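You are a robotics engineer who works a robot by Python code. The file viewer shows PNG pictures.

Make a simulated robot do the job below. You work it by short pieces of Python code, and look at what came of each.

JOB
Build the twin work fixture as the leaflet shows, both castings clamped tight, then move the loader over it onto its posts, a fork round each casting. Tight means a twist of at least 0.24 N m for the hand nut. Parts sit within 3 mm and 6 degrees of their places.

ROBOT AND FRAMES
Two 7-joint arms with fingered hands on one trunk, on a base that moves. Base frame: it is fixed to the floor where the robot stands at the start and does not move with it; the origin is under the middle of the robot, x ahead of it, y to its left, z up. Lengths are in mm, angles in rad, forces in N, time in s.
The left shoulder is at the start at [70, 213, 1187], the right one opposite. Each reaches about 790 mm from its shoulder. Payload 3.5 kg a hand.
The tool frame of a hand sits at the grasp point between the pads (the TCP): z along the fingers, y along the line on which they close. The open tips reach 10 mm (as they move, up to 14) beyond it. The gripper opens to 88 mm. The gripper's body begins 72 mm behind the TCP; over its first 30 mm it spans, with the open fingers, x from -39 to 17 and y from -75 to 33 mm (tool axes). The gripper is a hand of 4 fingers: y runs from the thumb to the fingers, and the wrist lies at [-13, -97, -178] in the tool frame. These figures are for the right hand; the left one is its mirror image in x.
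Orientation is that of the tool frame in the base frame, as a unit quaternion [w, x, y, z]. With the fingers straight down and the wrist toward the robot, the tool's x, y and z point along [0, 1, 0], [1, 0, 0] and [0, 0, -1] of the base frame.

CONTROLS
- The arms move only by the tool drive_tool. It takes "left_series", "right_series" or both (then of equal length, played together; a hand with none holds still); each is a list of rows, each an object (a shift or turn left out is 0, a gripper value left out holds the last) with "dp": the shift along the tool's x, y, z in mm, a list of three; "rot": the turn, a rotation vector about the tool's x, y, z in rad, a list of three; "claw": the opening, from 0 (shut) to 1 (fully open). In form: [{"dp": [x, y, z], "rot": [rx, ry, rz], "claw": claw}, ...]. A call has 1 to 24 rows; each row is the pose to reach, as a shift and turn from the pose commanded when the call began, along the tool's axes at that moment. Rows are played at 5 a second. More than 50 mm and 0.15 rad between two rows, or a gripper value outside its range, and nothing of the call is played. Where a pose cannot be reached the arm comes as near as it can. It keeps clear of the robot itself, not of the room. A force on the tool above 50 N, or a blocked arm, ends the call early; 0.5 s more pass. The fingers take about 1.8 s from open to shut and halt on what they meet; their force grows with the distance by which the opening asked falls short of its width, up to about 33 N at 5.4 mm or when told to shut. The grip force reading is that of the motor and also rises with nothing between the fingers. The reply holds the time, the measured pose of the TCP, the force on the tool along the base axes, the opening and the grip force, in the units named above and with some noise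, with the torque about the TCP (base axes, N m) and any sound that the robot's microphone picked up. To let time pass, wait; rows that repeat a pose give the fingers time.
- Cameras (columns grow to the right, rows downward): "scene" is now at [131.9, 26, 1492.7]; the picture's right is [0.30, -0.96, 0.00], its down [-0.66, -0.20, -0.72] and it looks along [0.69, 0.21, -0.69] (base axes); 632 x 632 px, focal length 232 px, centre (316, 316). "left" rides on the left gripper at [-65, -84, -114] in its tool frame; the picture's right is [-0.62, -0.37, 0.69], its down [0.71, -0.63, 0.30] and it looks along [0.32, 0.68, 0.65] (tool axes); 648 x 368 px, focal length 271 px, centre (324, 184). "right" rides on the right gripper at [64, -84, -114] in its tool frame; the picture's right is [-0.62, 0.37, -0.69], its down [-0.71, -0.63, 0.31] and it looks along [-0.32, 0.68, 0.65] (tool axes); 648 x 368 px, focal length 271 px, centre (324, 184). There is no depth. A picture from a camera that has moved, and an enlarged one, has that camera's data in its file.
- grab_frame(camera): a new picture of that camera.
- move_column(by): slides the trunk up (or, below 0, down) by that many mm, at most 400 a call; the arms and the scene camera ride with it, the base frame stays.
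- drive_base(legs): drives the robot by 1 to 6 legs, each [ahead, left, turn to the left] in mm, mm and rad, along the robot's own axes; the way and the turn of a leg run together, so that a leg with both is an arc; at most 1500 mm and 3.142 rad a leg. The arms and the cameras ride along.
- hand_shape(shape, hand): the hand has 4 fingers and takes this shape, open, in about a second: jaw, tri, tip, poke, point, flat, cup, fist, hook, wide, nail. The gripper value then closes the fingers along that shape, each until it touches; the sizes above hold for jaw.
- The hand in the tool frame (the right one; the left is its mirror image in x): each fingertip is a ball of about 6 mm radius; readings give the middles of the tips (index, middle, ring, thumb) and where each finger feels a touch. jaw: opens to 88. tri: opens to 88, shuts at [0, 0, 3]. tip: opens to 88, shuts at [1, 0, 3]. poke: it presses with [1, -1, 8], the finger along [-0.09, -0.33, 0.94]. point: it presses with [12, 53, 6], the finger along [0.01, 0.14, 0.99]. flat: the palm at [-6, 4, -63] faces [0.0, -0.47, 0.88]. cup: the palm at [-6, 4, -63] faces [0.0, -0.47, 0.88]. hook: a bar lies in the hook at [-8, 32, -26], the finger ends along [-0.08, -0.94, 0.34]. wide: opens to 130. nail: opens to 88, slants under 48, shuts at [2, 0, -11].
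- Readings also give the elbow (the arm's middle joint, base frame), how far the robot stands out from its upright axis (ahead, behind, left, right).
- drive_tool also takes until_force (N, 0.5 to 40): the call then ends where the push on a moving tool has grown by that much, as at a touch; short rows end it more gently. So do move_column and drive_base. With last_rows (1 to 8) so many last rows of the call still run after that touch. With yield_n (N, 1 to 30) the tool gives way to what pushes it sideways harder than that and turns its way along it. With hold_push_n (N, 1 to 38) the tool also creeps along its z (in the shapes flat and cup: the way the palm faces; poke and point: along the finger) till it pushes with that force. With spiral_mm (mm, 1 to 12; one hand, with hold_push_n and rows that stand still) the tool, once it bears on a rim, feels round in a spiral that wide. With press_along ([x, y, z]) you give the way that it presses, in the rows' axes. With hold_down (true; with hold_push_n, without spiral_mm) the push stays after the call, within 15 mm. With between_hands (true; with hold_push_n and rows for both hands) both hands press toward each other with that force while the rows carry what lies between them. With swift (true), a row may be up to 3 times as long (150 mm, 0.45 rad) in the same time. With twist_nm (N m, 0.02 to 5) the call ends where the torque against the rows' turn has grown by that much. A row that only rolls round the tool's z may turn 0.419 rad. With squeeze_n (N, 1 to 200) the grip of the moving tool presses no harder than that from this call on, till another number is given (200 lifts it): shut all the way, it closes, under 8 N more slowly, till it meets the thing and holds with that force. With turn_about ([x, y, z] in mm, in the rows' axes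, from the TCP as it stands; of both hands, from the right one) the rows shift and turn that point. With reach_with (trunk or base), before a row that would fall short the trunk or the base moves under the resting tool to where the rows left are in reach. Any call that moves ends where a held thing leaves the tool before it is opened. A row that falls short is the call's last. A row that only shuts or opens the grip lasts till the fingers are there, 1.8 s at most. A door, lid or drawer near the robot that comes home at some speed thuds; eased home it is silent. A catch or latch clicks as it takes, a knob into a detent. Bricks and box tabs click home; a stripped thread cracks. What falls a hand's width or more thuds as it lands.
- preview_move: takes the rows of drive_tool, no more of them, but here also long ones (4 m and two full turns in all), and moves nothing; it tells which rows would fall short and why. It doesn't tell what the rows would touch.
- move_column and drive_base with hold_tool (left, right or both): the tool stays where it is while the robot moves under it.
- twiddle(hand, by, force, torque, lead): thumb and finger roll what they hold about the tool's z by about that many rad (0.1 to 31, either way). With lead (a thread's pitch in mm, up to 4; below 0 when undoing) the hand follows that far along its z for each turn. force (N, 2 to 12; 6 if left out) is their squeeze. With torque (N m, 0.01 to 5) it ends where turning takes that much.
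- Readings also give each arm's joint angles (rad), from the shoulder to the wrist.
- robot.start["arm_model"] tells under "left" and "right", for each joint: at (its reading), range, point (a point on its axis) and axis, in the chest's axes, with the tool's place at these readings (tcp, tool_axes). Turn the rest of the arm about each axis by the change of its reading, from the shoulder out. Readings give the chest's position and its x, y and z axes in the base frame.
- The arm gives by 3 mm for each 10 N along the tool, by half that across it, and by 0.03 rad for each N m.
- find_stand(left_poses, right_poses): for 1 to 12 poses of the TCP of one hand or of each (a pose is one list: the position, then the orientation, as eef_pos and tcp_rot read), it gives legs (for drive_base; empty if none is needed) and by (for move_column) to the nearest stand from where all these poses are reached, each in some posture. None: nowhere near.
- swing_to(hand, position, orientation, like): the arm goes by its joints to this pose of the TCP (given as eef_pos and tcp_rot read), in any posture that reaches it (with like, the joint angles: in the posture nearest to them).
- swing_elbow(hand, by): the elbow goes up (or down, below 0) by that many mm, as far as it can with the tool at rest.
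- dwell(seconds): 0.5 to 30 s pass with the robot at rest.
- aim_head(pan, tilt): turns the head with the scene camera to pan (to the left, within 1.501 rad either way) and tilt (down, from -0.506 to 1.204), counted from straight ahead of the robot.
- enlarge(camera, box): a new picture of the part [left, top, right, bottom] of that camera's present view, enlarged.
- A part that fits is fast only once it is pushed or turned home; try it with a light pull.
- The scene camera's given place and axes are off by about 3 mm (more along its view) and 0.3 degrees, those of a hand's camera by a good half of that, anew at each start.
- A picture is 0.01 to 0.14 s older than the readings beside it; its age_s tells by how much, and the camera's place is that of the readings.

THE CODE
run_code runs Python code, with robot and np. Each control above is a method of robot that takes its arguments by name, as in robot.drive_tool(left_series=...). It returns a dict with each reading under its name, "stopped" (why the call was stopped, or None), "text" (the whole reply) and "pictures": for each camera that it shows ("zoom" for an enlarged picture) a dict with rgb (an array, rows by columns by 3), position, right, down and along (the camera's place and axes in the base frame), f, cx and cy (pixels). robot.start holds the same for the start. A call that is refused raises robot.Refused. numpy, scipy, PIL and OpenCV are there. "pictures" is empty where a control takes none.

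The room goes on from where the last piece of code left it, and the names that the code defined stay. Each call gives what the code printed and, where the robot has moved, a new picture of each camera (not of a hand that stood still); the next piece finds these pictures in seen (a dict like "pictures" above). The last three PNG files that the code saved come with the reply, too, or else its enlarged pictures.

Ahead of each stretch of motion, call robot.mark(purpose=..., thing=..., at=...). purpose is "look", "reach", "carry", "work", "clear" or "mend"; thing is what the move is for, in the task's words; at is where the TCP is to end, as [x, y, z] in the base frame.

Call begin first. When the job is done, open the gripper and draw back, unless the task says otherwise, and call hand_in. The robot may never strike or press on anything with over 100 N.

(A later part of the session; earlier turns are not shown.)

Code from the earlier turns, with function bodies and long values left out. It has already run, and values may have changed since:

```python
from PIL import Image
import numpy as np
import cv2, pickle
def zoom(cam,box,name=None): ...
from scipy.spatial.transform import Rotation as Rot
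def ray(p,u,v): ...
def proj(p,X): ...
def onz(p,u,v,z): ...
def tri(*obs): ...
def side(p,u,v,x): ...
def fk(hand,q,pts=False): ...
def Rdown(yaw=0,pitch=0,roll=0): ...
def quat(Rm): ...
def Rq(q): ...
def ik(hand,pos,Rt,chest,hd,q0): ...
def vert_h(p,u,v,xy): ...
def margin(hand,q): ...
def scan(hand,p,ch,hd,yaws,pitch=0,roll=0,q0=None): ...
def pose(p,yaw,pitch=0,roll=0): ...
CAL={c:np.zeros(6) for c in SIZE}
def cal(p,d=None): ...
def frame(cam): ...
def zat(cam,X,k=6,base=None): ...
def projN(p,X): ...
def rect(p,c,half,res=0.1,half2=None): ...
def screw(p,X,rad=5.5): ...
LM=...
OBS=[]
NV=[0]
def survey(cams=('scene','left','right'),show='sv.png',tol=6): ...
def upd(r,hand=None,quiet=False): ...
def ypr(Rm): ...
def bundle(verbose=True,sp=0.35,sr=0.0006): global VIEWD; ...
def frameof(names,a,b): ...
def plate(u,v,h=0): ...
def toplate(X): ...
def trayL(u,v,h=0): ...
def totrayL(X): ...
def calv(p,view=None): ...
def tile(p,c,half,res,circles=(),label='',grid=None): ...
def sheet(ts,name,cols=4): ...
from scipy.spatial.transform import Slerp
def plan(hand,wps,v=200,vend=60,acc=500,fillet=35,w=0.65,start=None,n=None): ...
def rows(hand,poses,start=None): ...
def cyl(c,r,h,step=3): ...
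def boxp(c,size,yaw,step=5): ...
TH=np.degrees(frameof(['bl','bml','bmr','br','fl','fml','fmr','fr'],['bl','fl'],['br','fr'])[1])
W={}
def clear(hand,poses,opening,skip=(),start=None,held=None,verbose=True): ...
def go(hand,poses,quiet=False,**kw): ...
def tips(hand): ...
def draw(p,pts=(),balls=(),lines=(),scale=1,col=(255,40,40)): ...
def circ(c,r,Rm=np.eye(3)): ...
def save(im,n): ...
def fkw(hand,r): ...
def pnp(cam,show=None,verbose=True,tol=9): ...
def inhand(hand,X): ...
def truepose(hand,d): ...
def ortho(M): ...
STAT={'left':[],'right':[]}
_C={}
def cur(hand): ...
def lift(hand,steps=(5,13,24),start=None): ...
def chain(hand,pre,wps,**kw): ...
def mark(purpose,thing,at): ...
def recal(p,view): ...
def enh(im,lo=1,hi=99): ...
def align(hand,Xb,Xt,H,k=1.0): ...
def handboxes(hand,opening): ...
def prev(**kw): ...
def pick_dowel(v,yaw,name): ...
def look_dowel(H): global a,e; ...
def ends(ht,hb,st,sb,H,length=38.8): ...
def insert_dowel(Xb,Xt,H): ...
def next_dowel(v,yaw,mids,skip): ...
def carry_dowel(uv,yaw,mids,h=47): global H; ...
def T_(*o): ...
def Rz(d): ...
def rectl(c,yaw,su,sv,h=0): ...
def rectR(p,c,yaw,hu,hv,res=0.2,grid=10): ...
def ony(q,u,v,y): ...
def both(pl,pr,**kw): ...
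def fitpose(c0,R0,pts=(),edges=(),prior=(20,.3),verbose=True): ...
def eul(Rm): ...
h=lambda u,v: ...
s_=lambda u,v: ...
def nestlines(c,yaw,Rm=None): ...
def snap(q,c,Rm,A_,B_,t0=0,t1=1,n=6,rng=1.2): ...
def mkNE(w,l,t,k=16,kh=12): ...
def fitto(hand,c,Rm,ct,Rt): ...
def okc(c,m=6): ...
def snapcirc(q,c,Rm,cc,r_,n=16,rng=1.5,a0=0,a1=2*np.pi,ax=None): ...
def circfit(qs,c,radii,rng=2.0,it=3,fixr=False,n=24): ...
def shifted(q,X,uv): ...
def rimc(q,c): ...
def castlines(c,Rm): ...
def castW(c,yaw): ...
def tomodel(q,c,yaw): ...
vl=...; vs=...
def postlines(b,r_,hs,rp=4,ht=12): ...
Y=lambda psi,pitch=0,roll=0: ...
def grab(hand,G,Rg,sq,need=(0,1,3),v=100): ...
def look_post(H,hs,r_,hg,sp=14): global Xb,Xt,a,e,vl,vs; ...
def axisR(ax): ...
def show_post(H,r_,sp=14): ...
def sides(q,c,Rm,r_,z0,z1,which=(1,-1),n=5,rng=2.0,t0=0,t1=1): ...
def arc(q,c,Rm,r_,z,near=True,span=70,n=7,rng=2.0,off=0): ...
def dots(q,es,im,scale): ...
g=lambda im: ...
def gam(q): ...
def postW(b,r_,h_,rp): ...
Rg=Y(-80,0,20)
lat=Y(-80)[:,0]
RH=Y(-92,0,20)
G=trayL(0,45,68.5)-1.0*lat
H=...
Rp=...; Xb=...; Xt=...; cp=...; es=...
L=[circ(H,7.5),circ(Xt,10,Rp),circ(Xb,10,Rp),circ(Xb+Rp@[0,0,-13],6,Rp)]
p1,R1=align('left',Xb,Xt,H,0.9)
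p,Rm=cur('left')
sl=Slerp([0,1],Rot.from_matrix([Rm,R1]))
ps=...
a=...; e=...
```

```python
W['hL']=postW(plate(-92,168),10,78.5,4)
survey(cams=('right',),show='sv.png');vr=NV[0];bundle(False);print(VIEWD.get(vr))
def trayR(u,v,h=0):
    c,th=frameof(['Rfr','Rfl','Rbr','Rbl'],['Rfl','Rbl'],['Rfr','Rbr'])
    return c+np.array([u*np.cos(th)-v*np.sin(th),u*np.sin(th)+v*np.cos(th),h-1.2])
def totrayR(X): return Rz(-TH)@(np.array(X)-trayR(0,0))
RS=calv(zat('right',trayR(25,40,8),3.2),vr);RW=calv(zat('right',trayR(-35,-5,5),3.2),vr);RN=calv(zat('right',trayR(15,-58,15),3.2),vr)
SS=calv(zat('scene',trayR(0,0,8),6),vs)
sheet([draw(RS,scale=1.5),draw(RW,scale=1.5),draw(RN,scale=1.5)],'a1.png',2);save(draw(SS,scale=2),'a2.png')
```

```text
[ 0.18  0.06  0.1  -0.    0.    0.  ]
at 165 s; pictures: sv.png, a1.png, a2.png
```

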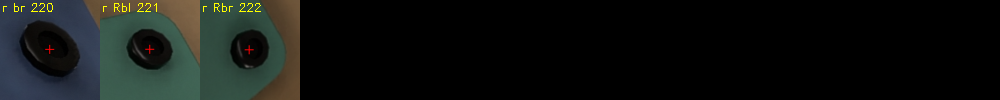

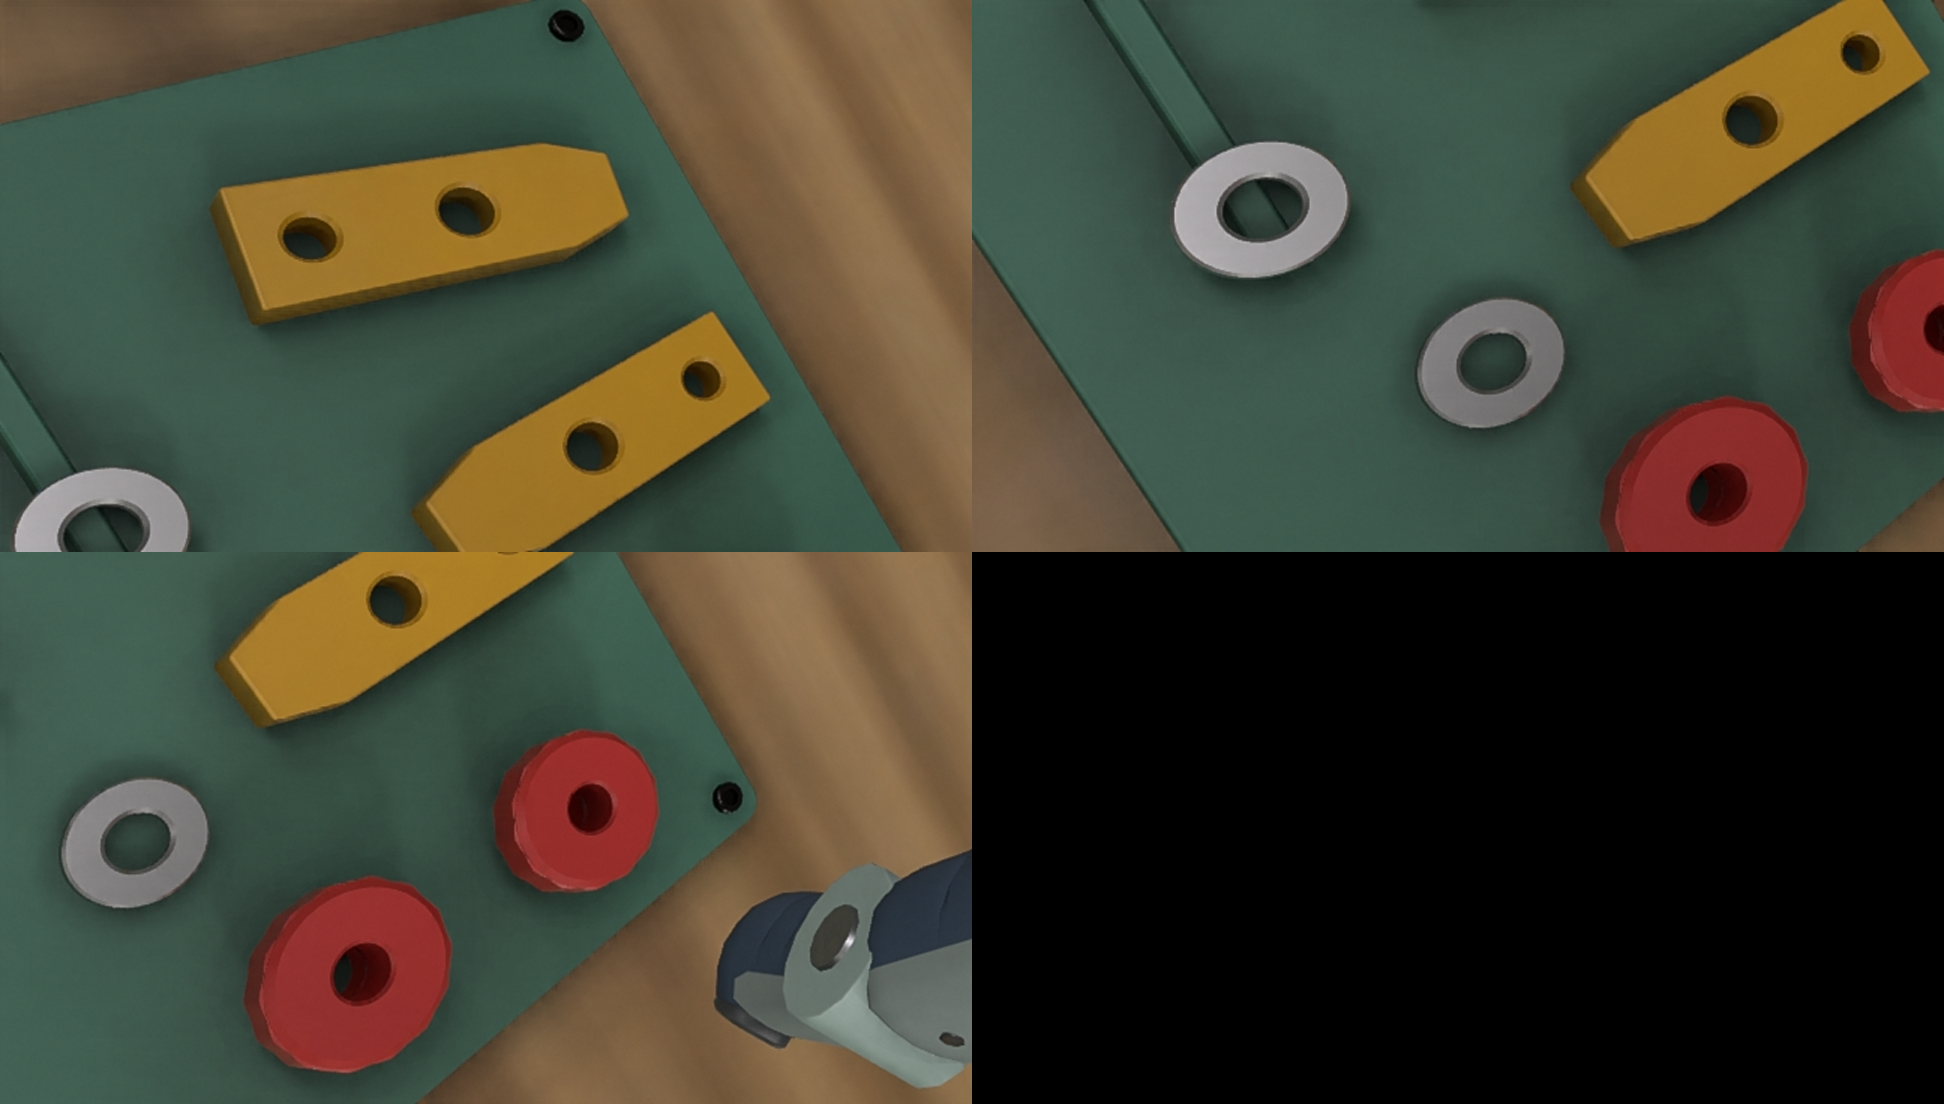

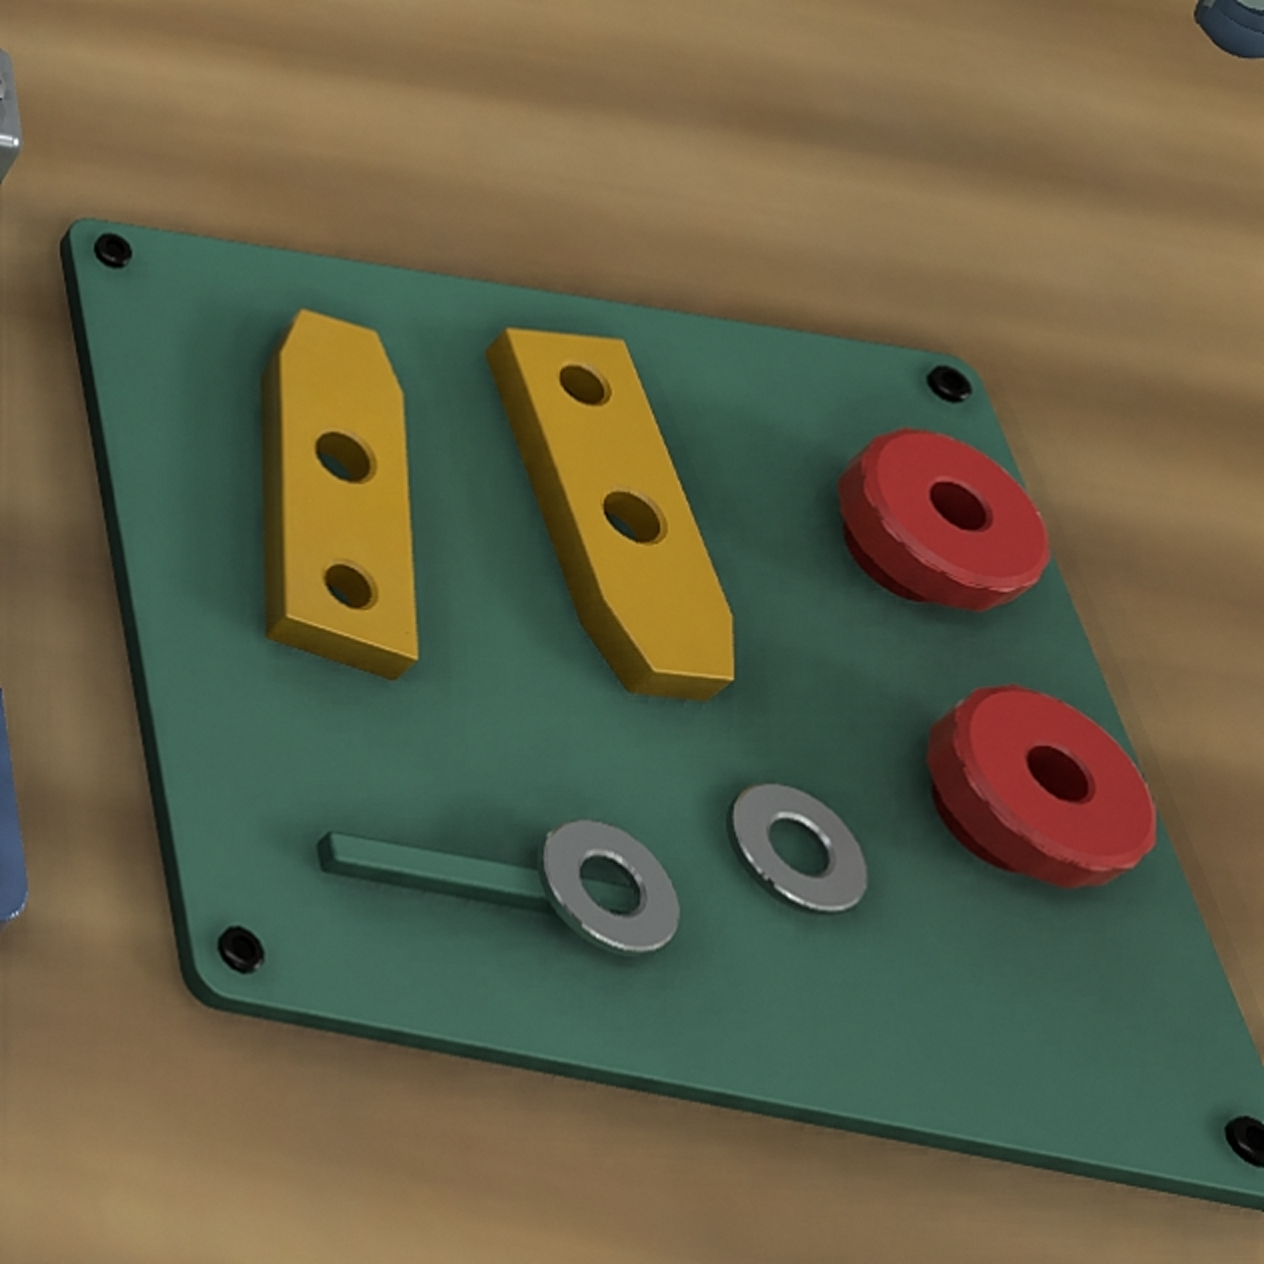

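```python
k=lambda u,v:(u/1.5,v/1.5)
PT={}
for n,q,u,v in [('s1c',RS,(468,209),(346,456)),('s1h',RS,(310,237),(351,585)),('s2c',RS,(594,447),(636,516)),('s2h',RS,(703,379),(586,385)),('s1a',RS,(221,189),(287,616)),('s1b',RS,(266,311),(417,659)),('s1n1',RS,(607,155),(302,311)),('s1n2',RS,(629,215),(376,331)),('s1t',RS,(545,143),(280,350)),
  ('w1',RW,(1263-972,208),(612,884)),('w2',RW,(1493-972,362),(800,845)),('n1',RN,(590,809-552),(961,505)),('n2',RN,(361,973-552),(1061,773))]:
    X,er=tri((q,*k(*u)),(SS,v[0]/2,v[1]/2));PT[n]=X;print(n,X,totrayR(X),er)
for s in('s1','s2'):
    d=PT[s+'c']-PT[s+'h'];print(s,np.linalg.norm(d),np.degrees(np.arctan2(d[1],d[0])))
zs=np.mean([PT[n][2] for n in('s1c','s1h','s2c','s2h')])
sheet([rectR(RS,np.r_[PT['s1c'][:2],zs],-1.5,50,22,.12),rectR(RW,np.r_[PT['s2c'][:2],zs],184,50,22,.12),rectR(RW,PT['w2'],TH,20,20,.1),rectR(RN,PT['n2'],TH,22,22,.1)],'a1.png',4)
```

```text
s1c [ 764.09 -133.68  901.62] [27.34 53.51 12.32] [0.19, 0.19]
s1h [ 734.24 -132.02  901.37] [-2.1  58.66 12.08] [0.04, 0.04]
s2c [ 768.22 -192.31  901.49] [24.57 -5.2  12.19] [0.05, 0.05]
s2h [ 797.38 -186.58  901.66] [54.19 -2.94 12.37] [0.18, 0.18]
s1a [ 723.67 -118.69  900.82] [-11.03  73.13  11.53] [0.11, 0.11]
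s1b [ 722.53 -144.19  900.11] [-15.16  47.95  10.81] [0.02, 0.02]
s1n1 [ 798.61 -128.01  900.34] [62.3  55.08 11.05] [0.37, 0.37]
s1n2 [ 797.71 -143.46  900.76] [59.59 39.84 11.47] [0.03, 0.03]
s1t [ 786.23 -122.19  900.9 ] [50.68 62.31 11.6 ] [0.05, 0.05]
w1 [ 686.83 -175.61  900.84] [-54.3   20.94  11.54] [0.01, 0.01]
w2 [ 709.55 -216.95  893.11] [-36.6  -22.78   3.82] [0.13, 0.13]
n1 [ 783.37 -252.32  913.65] [ 32.55 -66.58  24.35] [0.22, 0.22]
n2 [ 728.78 -257.52  914.12] [-22.27 -65.33  24.83] [0.1, 0.1]
s1 29.89436073257467 -3.180237501427536
s2 29.711862080650633 -168.8892317939415
at 165 s; pictures: a1.png
```

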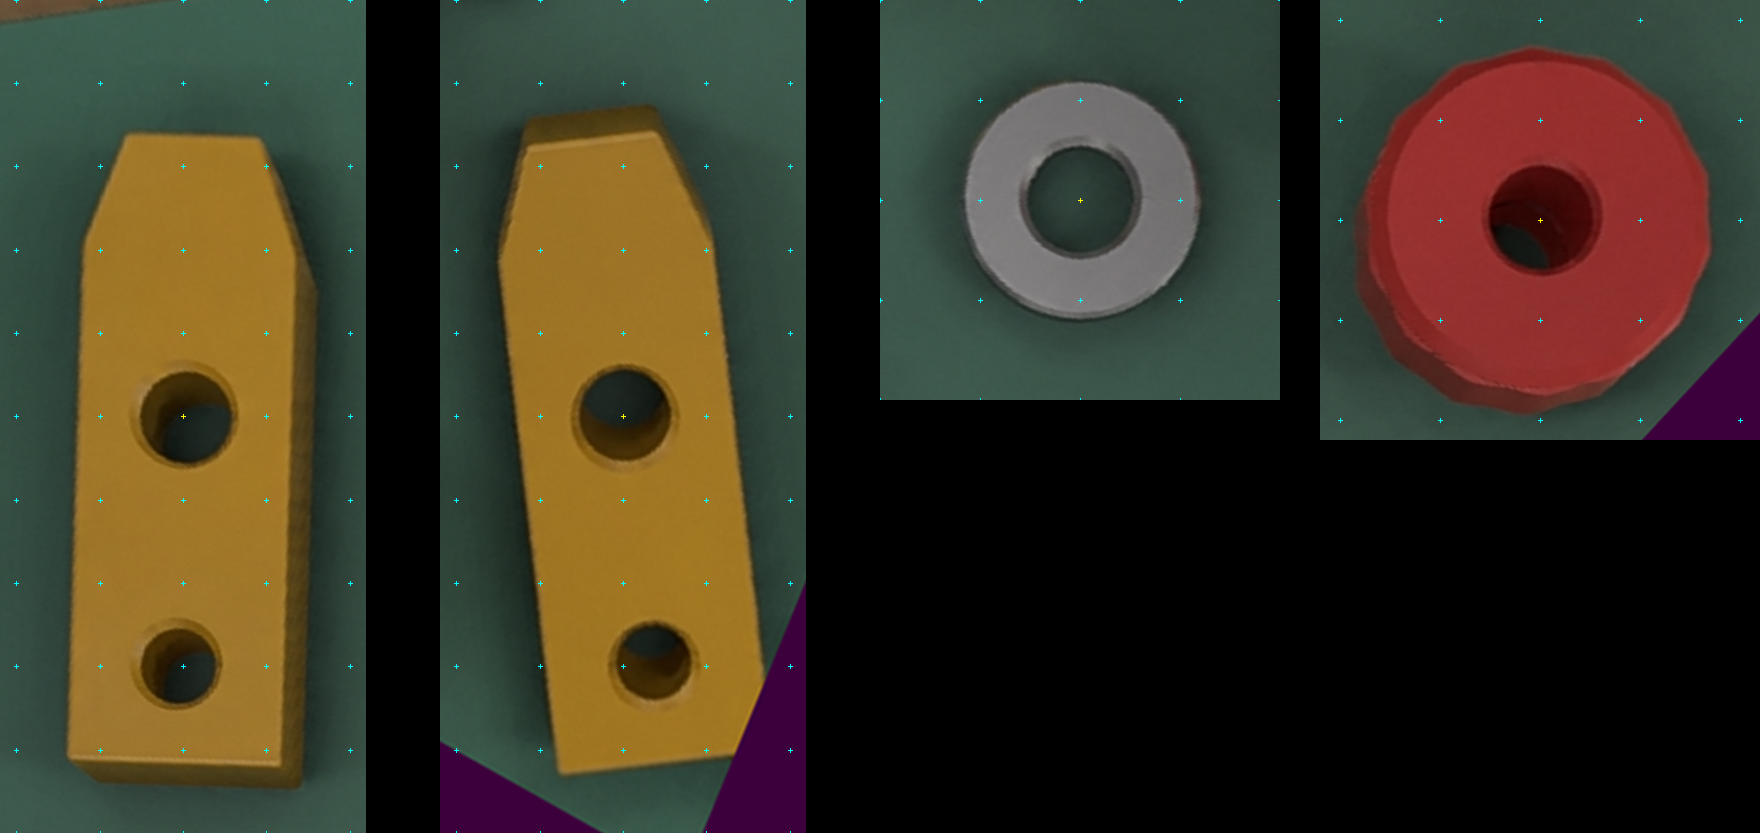

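```python
print(plate(0,0),trayR(0,0),trayL(0,0),{c:CAL[c][:3] for c in CAL})
STR={'s1':[np.r_[PT['s1c'][:2],zs],-3.0],'s2':[np.r_[PT['s2c'][:2],zs],191.1]}
p,Rm=cur('right')
G1=STR['s1'][0]+Rz(-3)@[-5,0,-1.5];G2=STR['s2'][0]+Rz(191.1)@[-5,0,-1.5]
pl_=[(cur('left')[0]+[0,0,60],cur('left')[1],None)]+[(np.array([690,570,1110]),Y(-60),None)]*7
r=robot.preview_move(left_series=rows('left',pl_),right_series=rows('right',[(G1+[0,0,60],Rdown(87),None),(G1,Rdown(87),None),(G1+[0,0,170],Rdown(87),None),(plate(-67,168,160),Y(90),None),(plate(-67,168,89),Y(90),None),(plate(-62,168,112),Y(110),None),(plate(-62,168,112),Y(60),None),(plate(-62,168,112),Y(45),None)]));print(r['text'].split('\n')[0])
prev(right=[(G2+[0,0,60],Rdown(101),None),(G2,Rdown(101),None),(G2+[0,0,150],Rdown(101),None),(plate(67,-168,130),Y(90),None),(plate(67,-168,89),Y(90),None),(plate(62,-168,112),Y(110),None),(plate(62,-168,112),Y(30),None)])
```

```text
[730.09 175.76 903.33] [ 743.22 -190.03  889.29] [667.51 535.74 899.09] {'scene': array([-1.81,  0.39, -2.27]), 'left': array([-4.67, -0.31,  0.09]), 'right': array([-1.28, -0.88, -3.61])}
every row is in reach
preview: every row is in reach
at 165 s; pictures: scene
```

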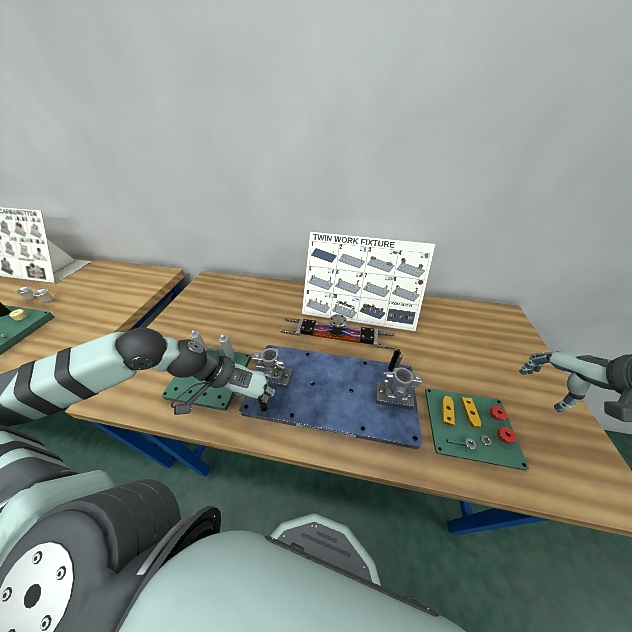

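```python
bundle(True,sp=0.6,sr=0.0006)
print({h_:(np.mean(STAT[h_],0),np.std(STAT[h_],0),len(STAT[h_])) for h_ in STAT})
tr=tips('right');tl=tips('left')
b=cal(zat('right',tr[1],6));c=cal(zat('right',tr[3],6));d=cal(zat('scene',(tr[1]+tr[3])/2,6));f_=cal(zat('left',(tr[1]+tr[3])/2,6))
sheet([draw(q,balls=[(t,6) for t in tr])[-368:] if q is not d else draw(q,balls=[(t,6) for t in tr])[130:500] for q in (b,c,d,f_)],'a1.png',2)
```

```text
scene [-1.77  0.84 -1.75] [-0.13  0.06 -0.14] +- [0.57 0.96 0.85]
left [-4.02 -0.16  0.67] [-0.01  0.06 -0.02] +- [0.82 0.45 0.82]
right [-1.48 -0.44 -3.14] [-0.09 -0.   -0.14] +- [0.8  0.66 0.89]
z [903.47 899.29 889.65] [1.16 1.16 1.16] rms px 0.5204326100640868 rms mm 0.2566122793335966
worst [(205, 'bl', [-0.05, 3.52]), (192, 'br', [-1.41, 2.72]), (212, 'br', [-1.08, 2.26]), (78, 'fmr', [-0.21, -0.02])]
views [[ 0.01  0.02 -0.11  0.11  0.01  0.02]
 [ 0.75 -0.45 -0.   -0.11  0.14 -0.11]
 [ 0.04  0.    0.02 -0.16 -0.    0.1 ]
 [ 0.69 -0.56  0.02  0.36  0.65  0.48]
 [-0.06 -0.08  0.12 -0.37  0.02 -0.01]
 [ 0.11  0.1   0.19 -0.15  0.09  0.09]]
{'left': (array([ 1.02, -0.08, -0.9 ,  0.48,  0.93,  0.65]), array([0.89, 0.71, 0.82, 1.45, 1.65, 1.48]), 35), 'right': (array([ 0.35, -0.63, -0.01,  0.46, -0.68, -0.69]), array([0.58, 0.71, 0.68, 0.92, 1.97, 1.57]), 12)}
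at 165 s; pictures: a1.png
```

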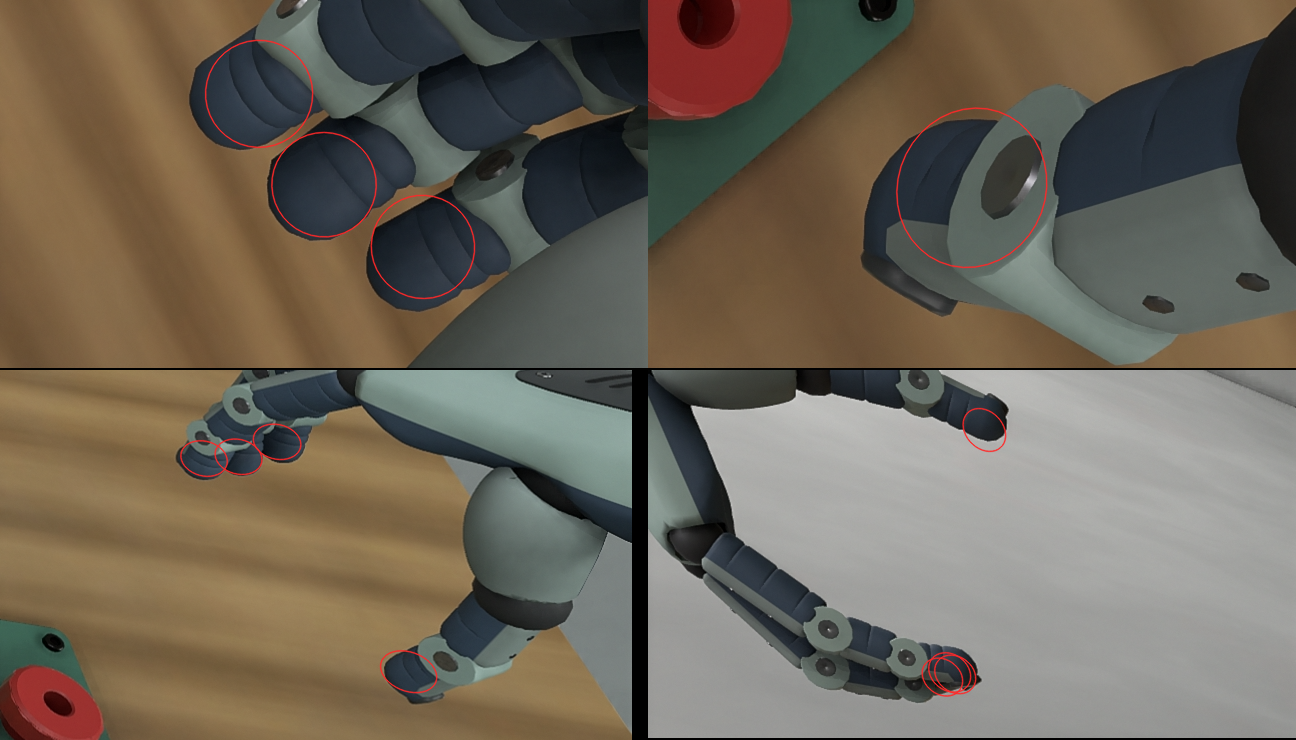

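```python
def rebundle(verbose=False):
    bundle(False,sp=0.55)
    bad=[]
    for i,o in enumerate(OBS):
        q=calv(o['p'],o['view']);X=LM[o['n']];d=np.linalg.norm(proj(q,X)-o['uv'])*((X-q['position'])@q['along'])/q['f']
        if d>0.5: bad.append(i)
    if bad: print('dropped',[(OBS[i]['view'],OBS[i]['n']) for i in bad]);OBS[:]=[o for i,o in enumerate(OBS) if i not in bad];bundle(verbose,sp=0.55)
old=trayR(0,0);rebundle(True);sh=trayR(0,0)-old;print(sh)
for n in PT: PT[n]=PT[n]+sh
for s in STR: STR[s][0]=STR[s][0]+sh
CT={'left':np.array([-65.1,-84.0,-113.5]),'right':np.array([64.3,-83.7,-113.8])};_C.clear()
W['s1']=boxp(STR['s1'][0]+Rz(-3)@[-4,0,-12],(76,26,12),-3);W['s2']=boxp(STR['s2'][0]+Rz(191.1)@[-4,0,-12],(76,26,12),191.1)
W.pop('nuts');W['n1']=cyl(PT['n1']-[0,0,24],17.5,24);W['n2']=cyl(PT['n2']-[0,0,24],17.5,24)
W['w1']=cyl(PT['w1']-[0,0,6],12,10);W['w2']=cyl(PT['w2']-[0,0,3],12,3)
G1=STR['s1'][0]+Rz(-3)@[-5,0,-2]
mark('reach','strap',G1)
r=upd(robot.hand_shape(shape='tri',hand='right'),'right');print(r['right_fingertips'])
p,Rm=cur('left');b_=Rz(TH)@[-1,0,0]
pre=[(p+[0,0,1],Rm,None),(p+[0,0,1],Rm,0.36),(p+b_+[0,0,12],Rm,0.36),(p+4*b_+[0,0,32],Rm,0.36)]
pl=chain('left',pre,[(p+10*b_+[0,0,70],Rm),(trayL(20,10,205),Y(-72),0.5)],fillet=40,v=200)
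pr=plan('right',[(G1+[0,-10,95],Rdown(87),0.44),(G1+[0,0,28],None)],v=150,n=len(pl))
c1_=clear('left',pl,32,skip=['hL']);c2_=clear('right',pr,40);print(len(pl))
if okc(c1_,-5) and okc(c2_,3) and prev(left=pl,right=pr):
    r=both(pl,pr);print(cur('right')[0]-G1,r['right_fingertips'])
    def straplines(c,Rm):
        T=lambda m:np.array(c)+Rm@np.array(m,float)
        return [np.array([T(m) for m in [(-42,13,0),(21,13,0),(34,8,0),(34,-8,0),(21,-13,0),(-42,-13,0),(-42,13,0)]]),circ(c,6.5,Rm),circ(T((-30,0,0)),5.5,Rm),np.array([T(m) for m in [(-42,13,-12),(-42,-13,-12),(21,-13,-12)]])]
    a=cal(zat('right',G1,3));e=gam(cal(zat('scene',H+[0,0,45],10)));l,pp_=postlines(H,10,78.5,4,14)
    sheet([draw(a,lines=straplines(STR['s1'][0],Rz(-3)),scale=1.5),draw(e,lines=l+[circ(plate(-62,168,106),4)],pts=pp_,scale=1)],'a1.png',2)
```

```text
dropped [(34, 'br'), (36, 'bl'), (36, 'br')]
scene [-1.8   0.92 -1.88] [-0.11  0.06 -0.14] +- [0.54 0.93 0.82]
left [-4.09 -0.16  0.61] [-0.01  0.06 -0.03] +- [0.79 0.44 0.79]
right [-1.38 -0.54 -3.2 ] [-0.1  -0.01 -0.15] +- [0.76 0.63 0.86]
z [903.56 899.37 889.79] [1.12 1.12 1.12] rms px 0.16090224948027274 rms mm 0.04329262885844379
worst [(78, 'fmr', [-0.23, -0.02]), (11, 'Lbl', [0.21, 0.0]), (2, 'bml', [-0.17, -0.03]), (203, 'Rfr', [0.15, 0.0])]
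views [[ 0.01  0.01 -0.09  0.09  0.01  0.02]
 [ 0.74 -0.44 -0.03 -0.1   0.17 -0.12]
 [ 0.03  0.06 -0.06  0.02  0.03  0.06]
 [ 0.7  -0.52  0.02  0.36  0.68  0.48]
 [-0.03  0.05 -0.03 -0.02  0.02  0.01]
 [ 0.13  0.09  0.11 -0.08  0.07 -0.05]]
[0.02 0.03 0.14]
right pos [ 750.7 -235.8 1084.3] ypr [25.16 -0.    0.  ] F [-1.1, 0.7, -0.8] M [0.01, 0.0, 0.01] w 83.2 gf 0.0
{'left_touch': [[-7.3, 8.1, 4.0], [4.5, 8.2, 2.0], None, [-0.9, -10.4, 2.8]]}
[[7.6, 49.6, 1.2], [-6.8, 49.1, 2.8], [-21.5, -5.2, -44.0], [0.2, -49.5, 0.6]]
clearance (mm,row,box) {'studL': (2.5, 1, 1)}
clearance (mm,row,box) {'s1': (17.0, 14, 0), 's2': (20.3, 14, 0)}
14
preview: every row is in reach
left pos [ 688.6  548.7 1101.7] ypr [-65.29  -0.05  -0.22] F [0.0, -0.3, 1.1] M [0.0, 0.02, 0.01] w 42.6 gf 0.1
right pos [ 759.5 -135.4  927.8] ypr [87.14 -0.12  0.11] F [0.7, -0.1, -0.1] M [0.02, 0.04, 0.02] w 38.0 gf 0.0
{"left joints allow a turn about the tool's z of": [2.269, -0.698], "right joints allow a turn about the tool's z of": [5.236, -2.269]}
[-0.08 -1.58 26.78] [[7.9, 24.6, 4.1], [-6.5, 25.0, 1.8], [-20.5, -5.7, -46.6], [0.3, -25.3, 1.7]]
at 170 s; pictures: scene, right, left, a1.png
```

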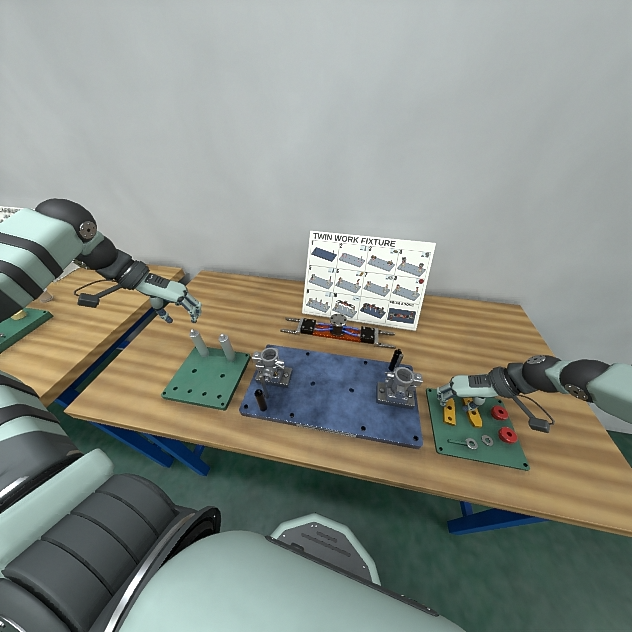

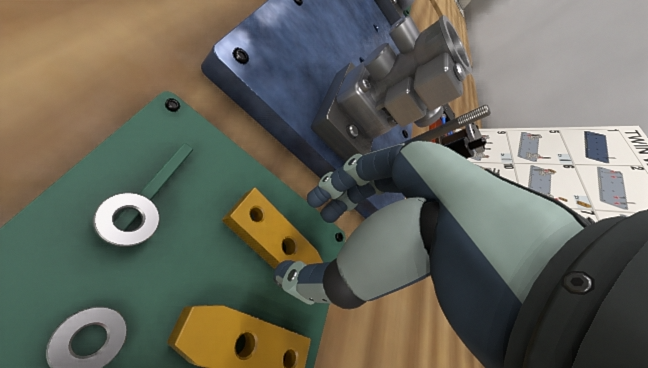

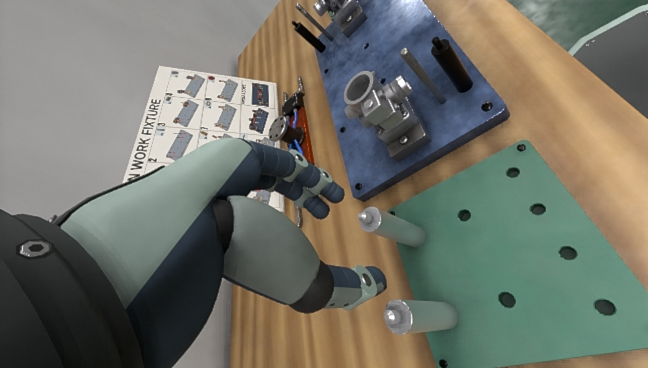

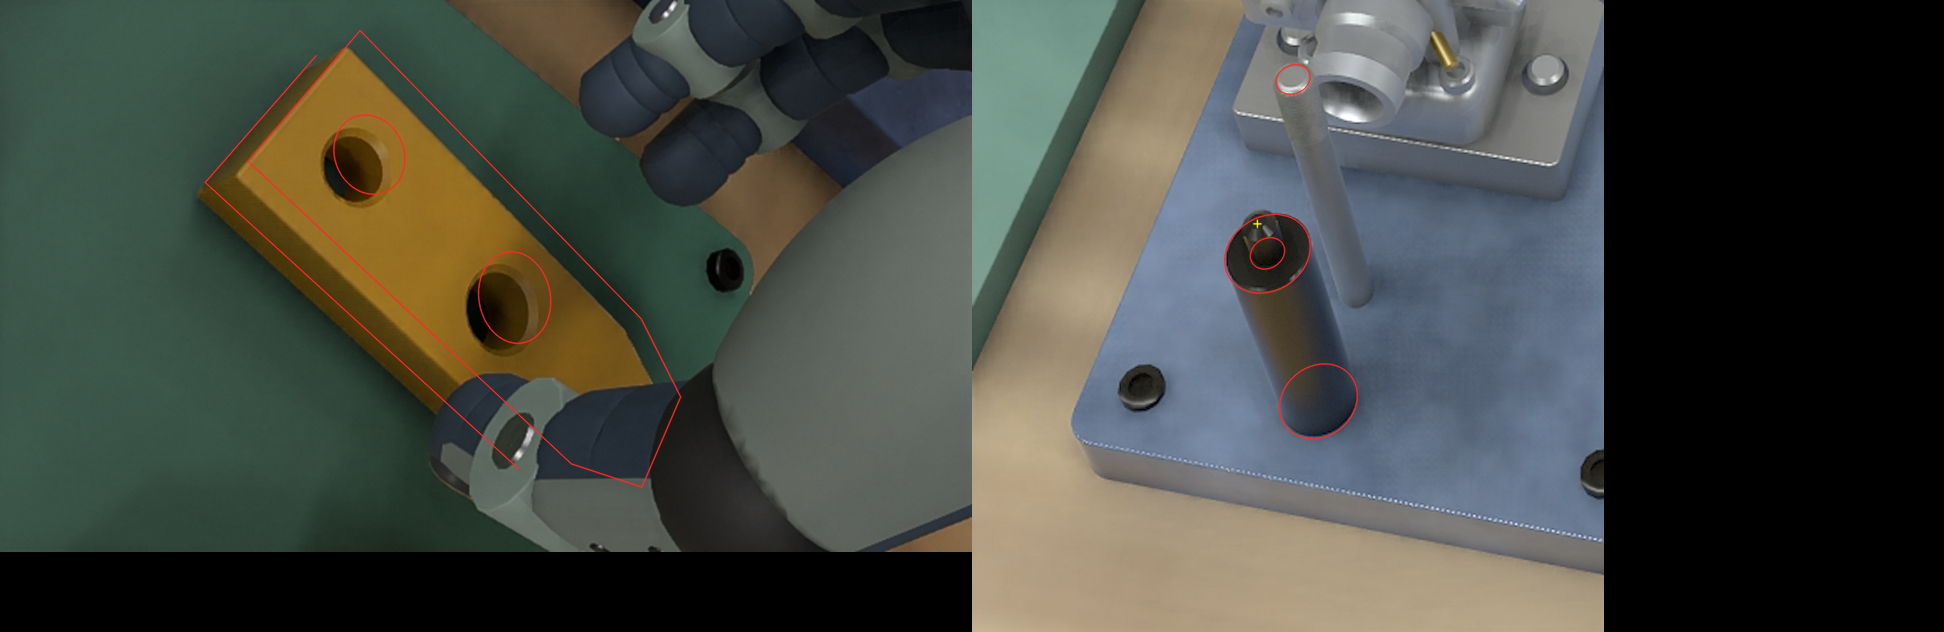

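```python
survey(cams=('right','left','scene'),show='sv.png');rebundle()
print(CAL)
Image.fromarray(cv2.resize(frame('scene')['rgb'],None,fx=1.6,fy=1.6,interpolation=cv2.INTER_CUBIC)).save('sc.png')
b=frame('right');q=calv(b,NV[0])
Image.fromarray(draw(q,lines=straplines(STR['s1'][0],STR['s1'][1] if np.ndim(STR['s1'][1])==2 else Rz(STR['s1'][1])),scale=2)).save('r.png')
print(STR)
```

```text
dropped [(39, 'Lbr'), (40, 'bl'), (40, 'br'), (40, 'Lbl')]
{'scene': array([-1.45,  1.24, -1.72, -0.  ,  0.  , -0.  ]), 'left': array([-3.77, -0.22,  1.02, -0.  ,  0.  , -0.  ]), 'right': array([-1.04, -0.43, -2.73, -0.  , -0.  , -0.  ])}
{'s1': [array([ 764.11, -133.65,  901.67]), -3.0], 's2': [array([ 768.25, -192.28,  901.67]), 191.1]}
at 170 s; pictures: sv.png, sc.png, r.png
```

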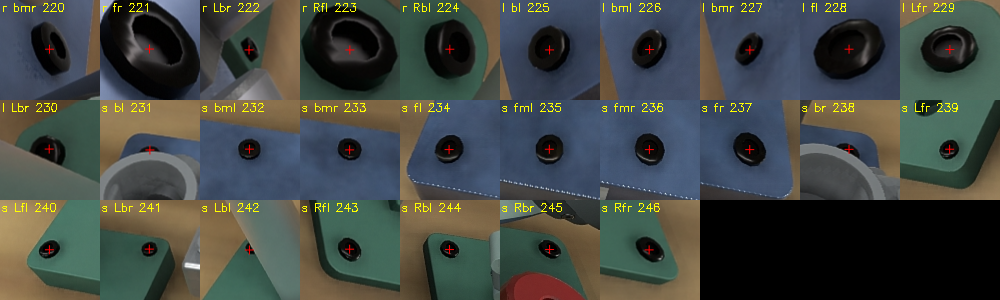

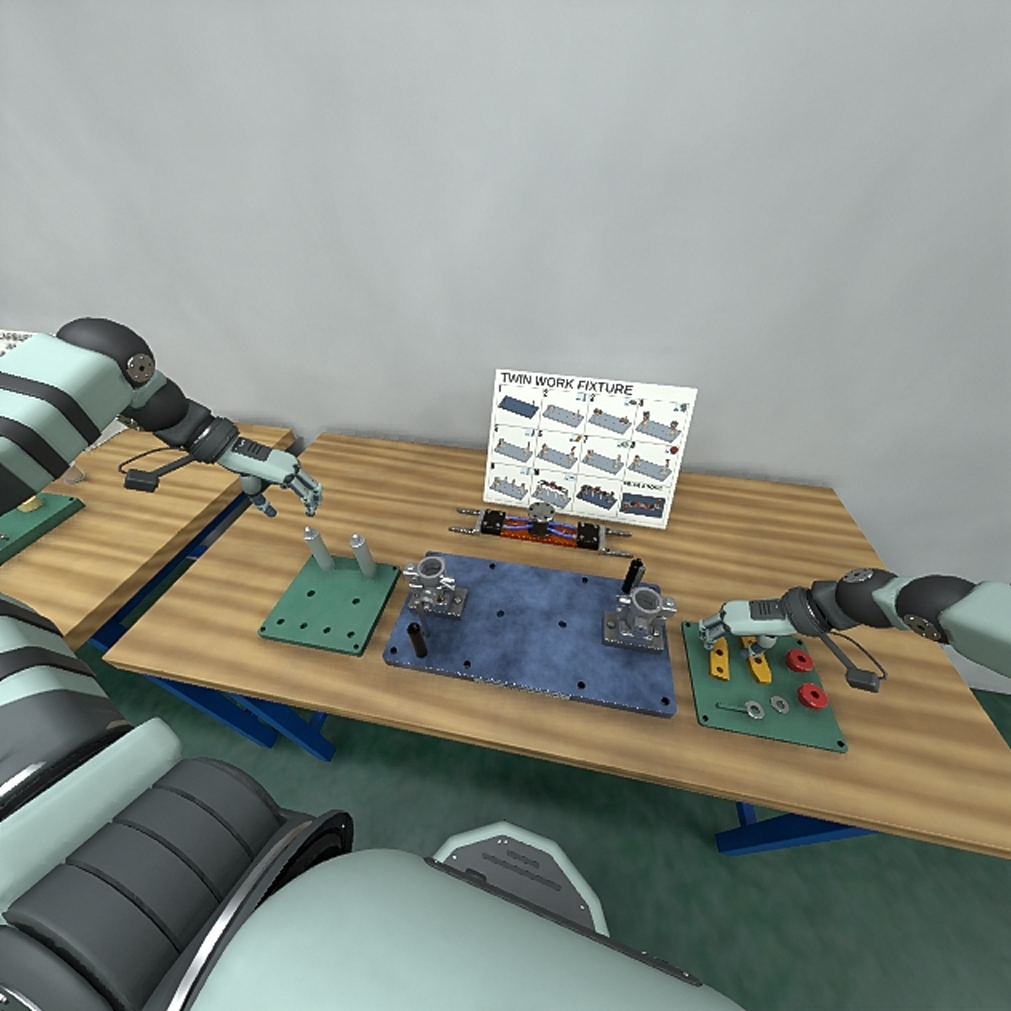

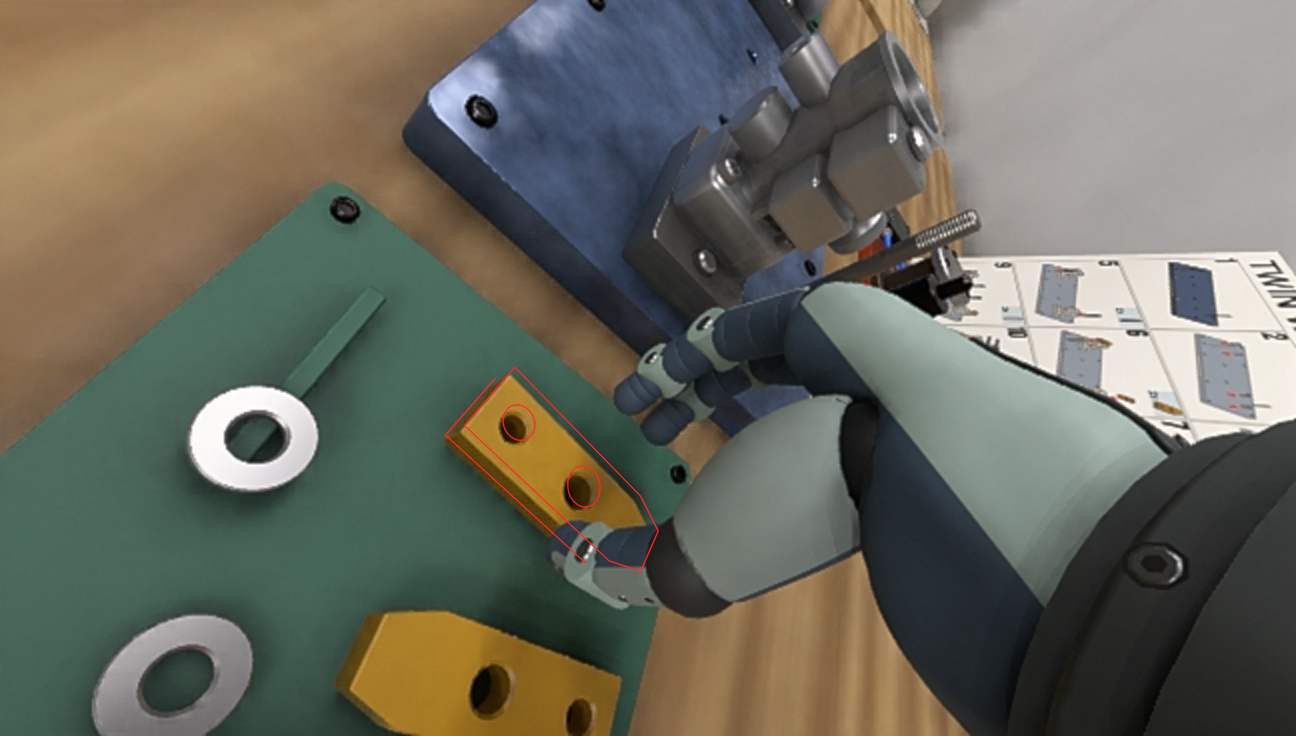

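```python
vR,vL,vS=NV[0]-2,NV[0]-1,NV[0]
print(VIEWD[vR],VIEWD[vL],VIEWD[vS])
c1=STR['s1'][0];R1=Rz(-3)
qr=calv(zat('right',c1+R1@[-8,0,-3],3.2),vR);qs=calv(zat('scene',c1+R1@[-8,0,-3],9),vS)
sheet([draw(qr,lines=straplines(c1,R1),scale=1.5),draw(qs,lines=straplines(c1,R1),scale=1.2)],'a.png',2)
qw1r=calv(zat('right',PT['w1'],4),vR);qw1s=calv(zat('scene',PT['w1'],12),vS)
qw2r=calv(zat('right',PT['w2'],4),vR);qw2s=calv(zat('scene',PT['w2'],12),vS)
sheet([draw(q_,lines=[circ(PT[n],11.75),circ(PT[n],5.5)]) for q_,n in [(qw1r,'w1'),(qw2r,'w2'),(qw1s,'w1'),(qw2s,'w2')]],'b.png',2)
```

```text
[ 0.72 -0.81  0.04  0.    0.   -0.  ] [ 0.16  0.31 -0.29  0.   -0.    0.  ] [-0.04  0.05  0.04  0.    0.   -0.  ]
at 170 s; pictures: a.png, b.png
```

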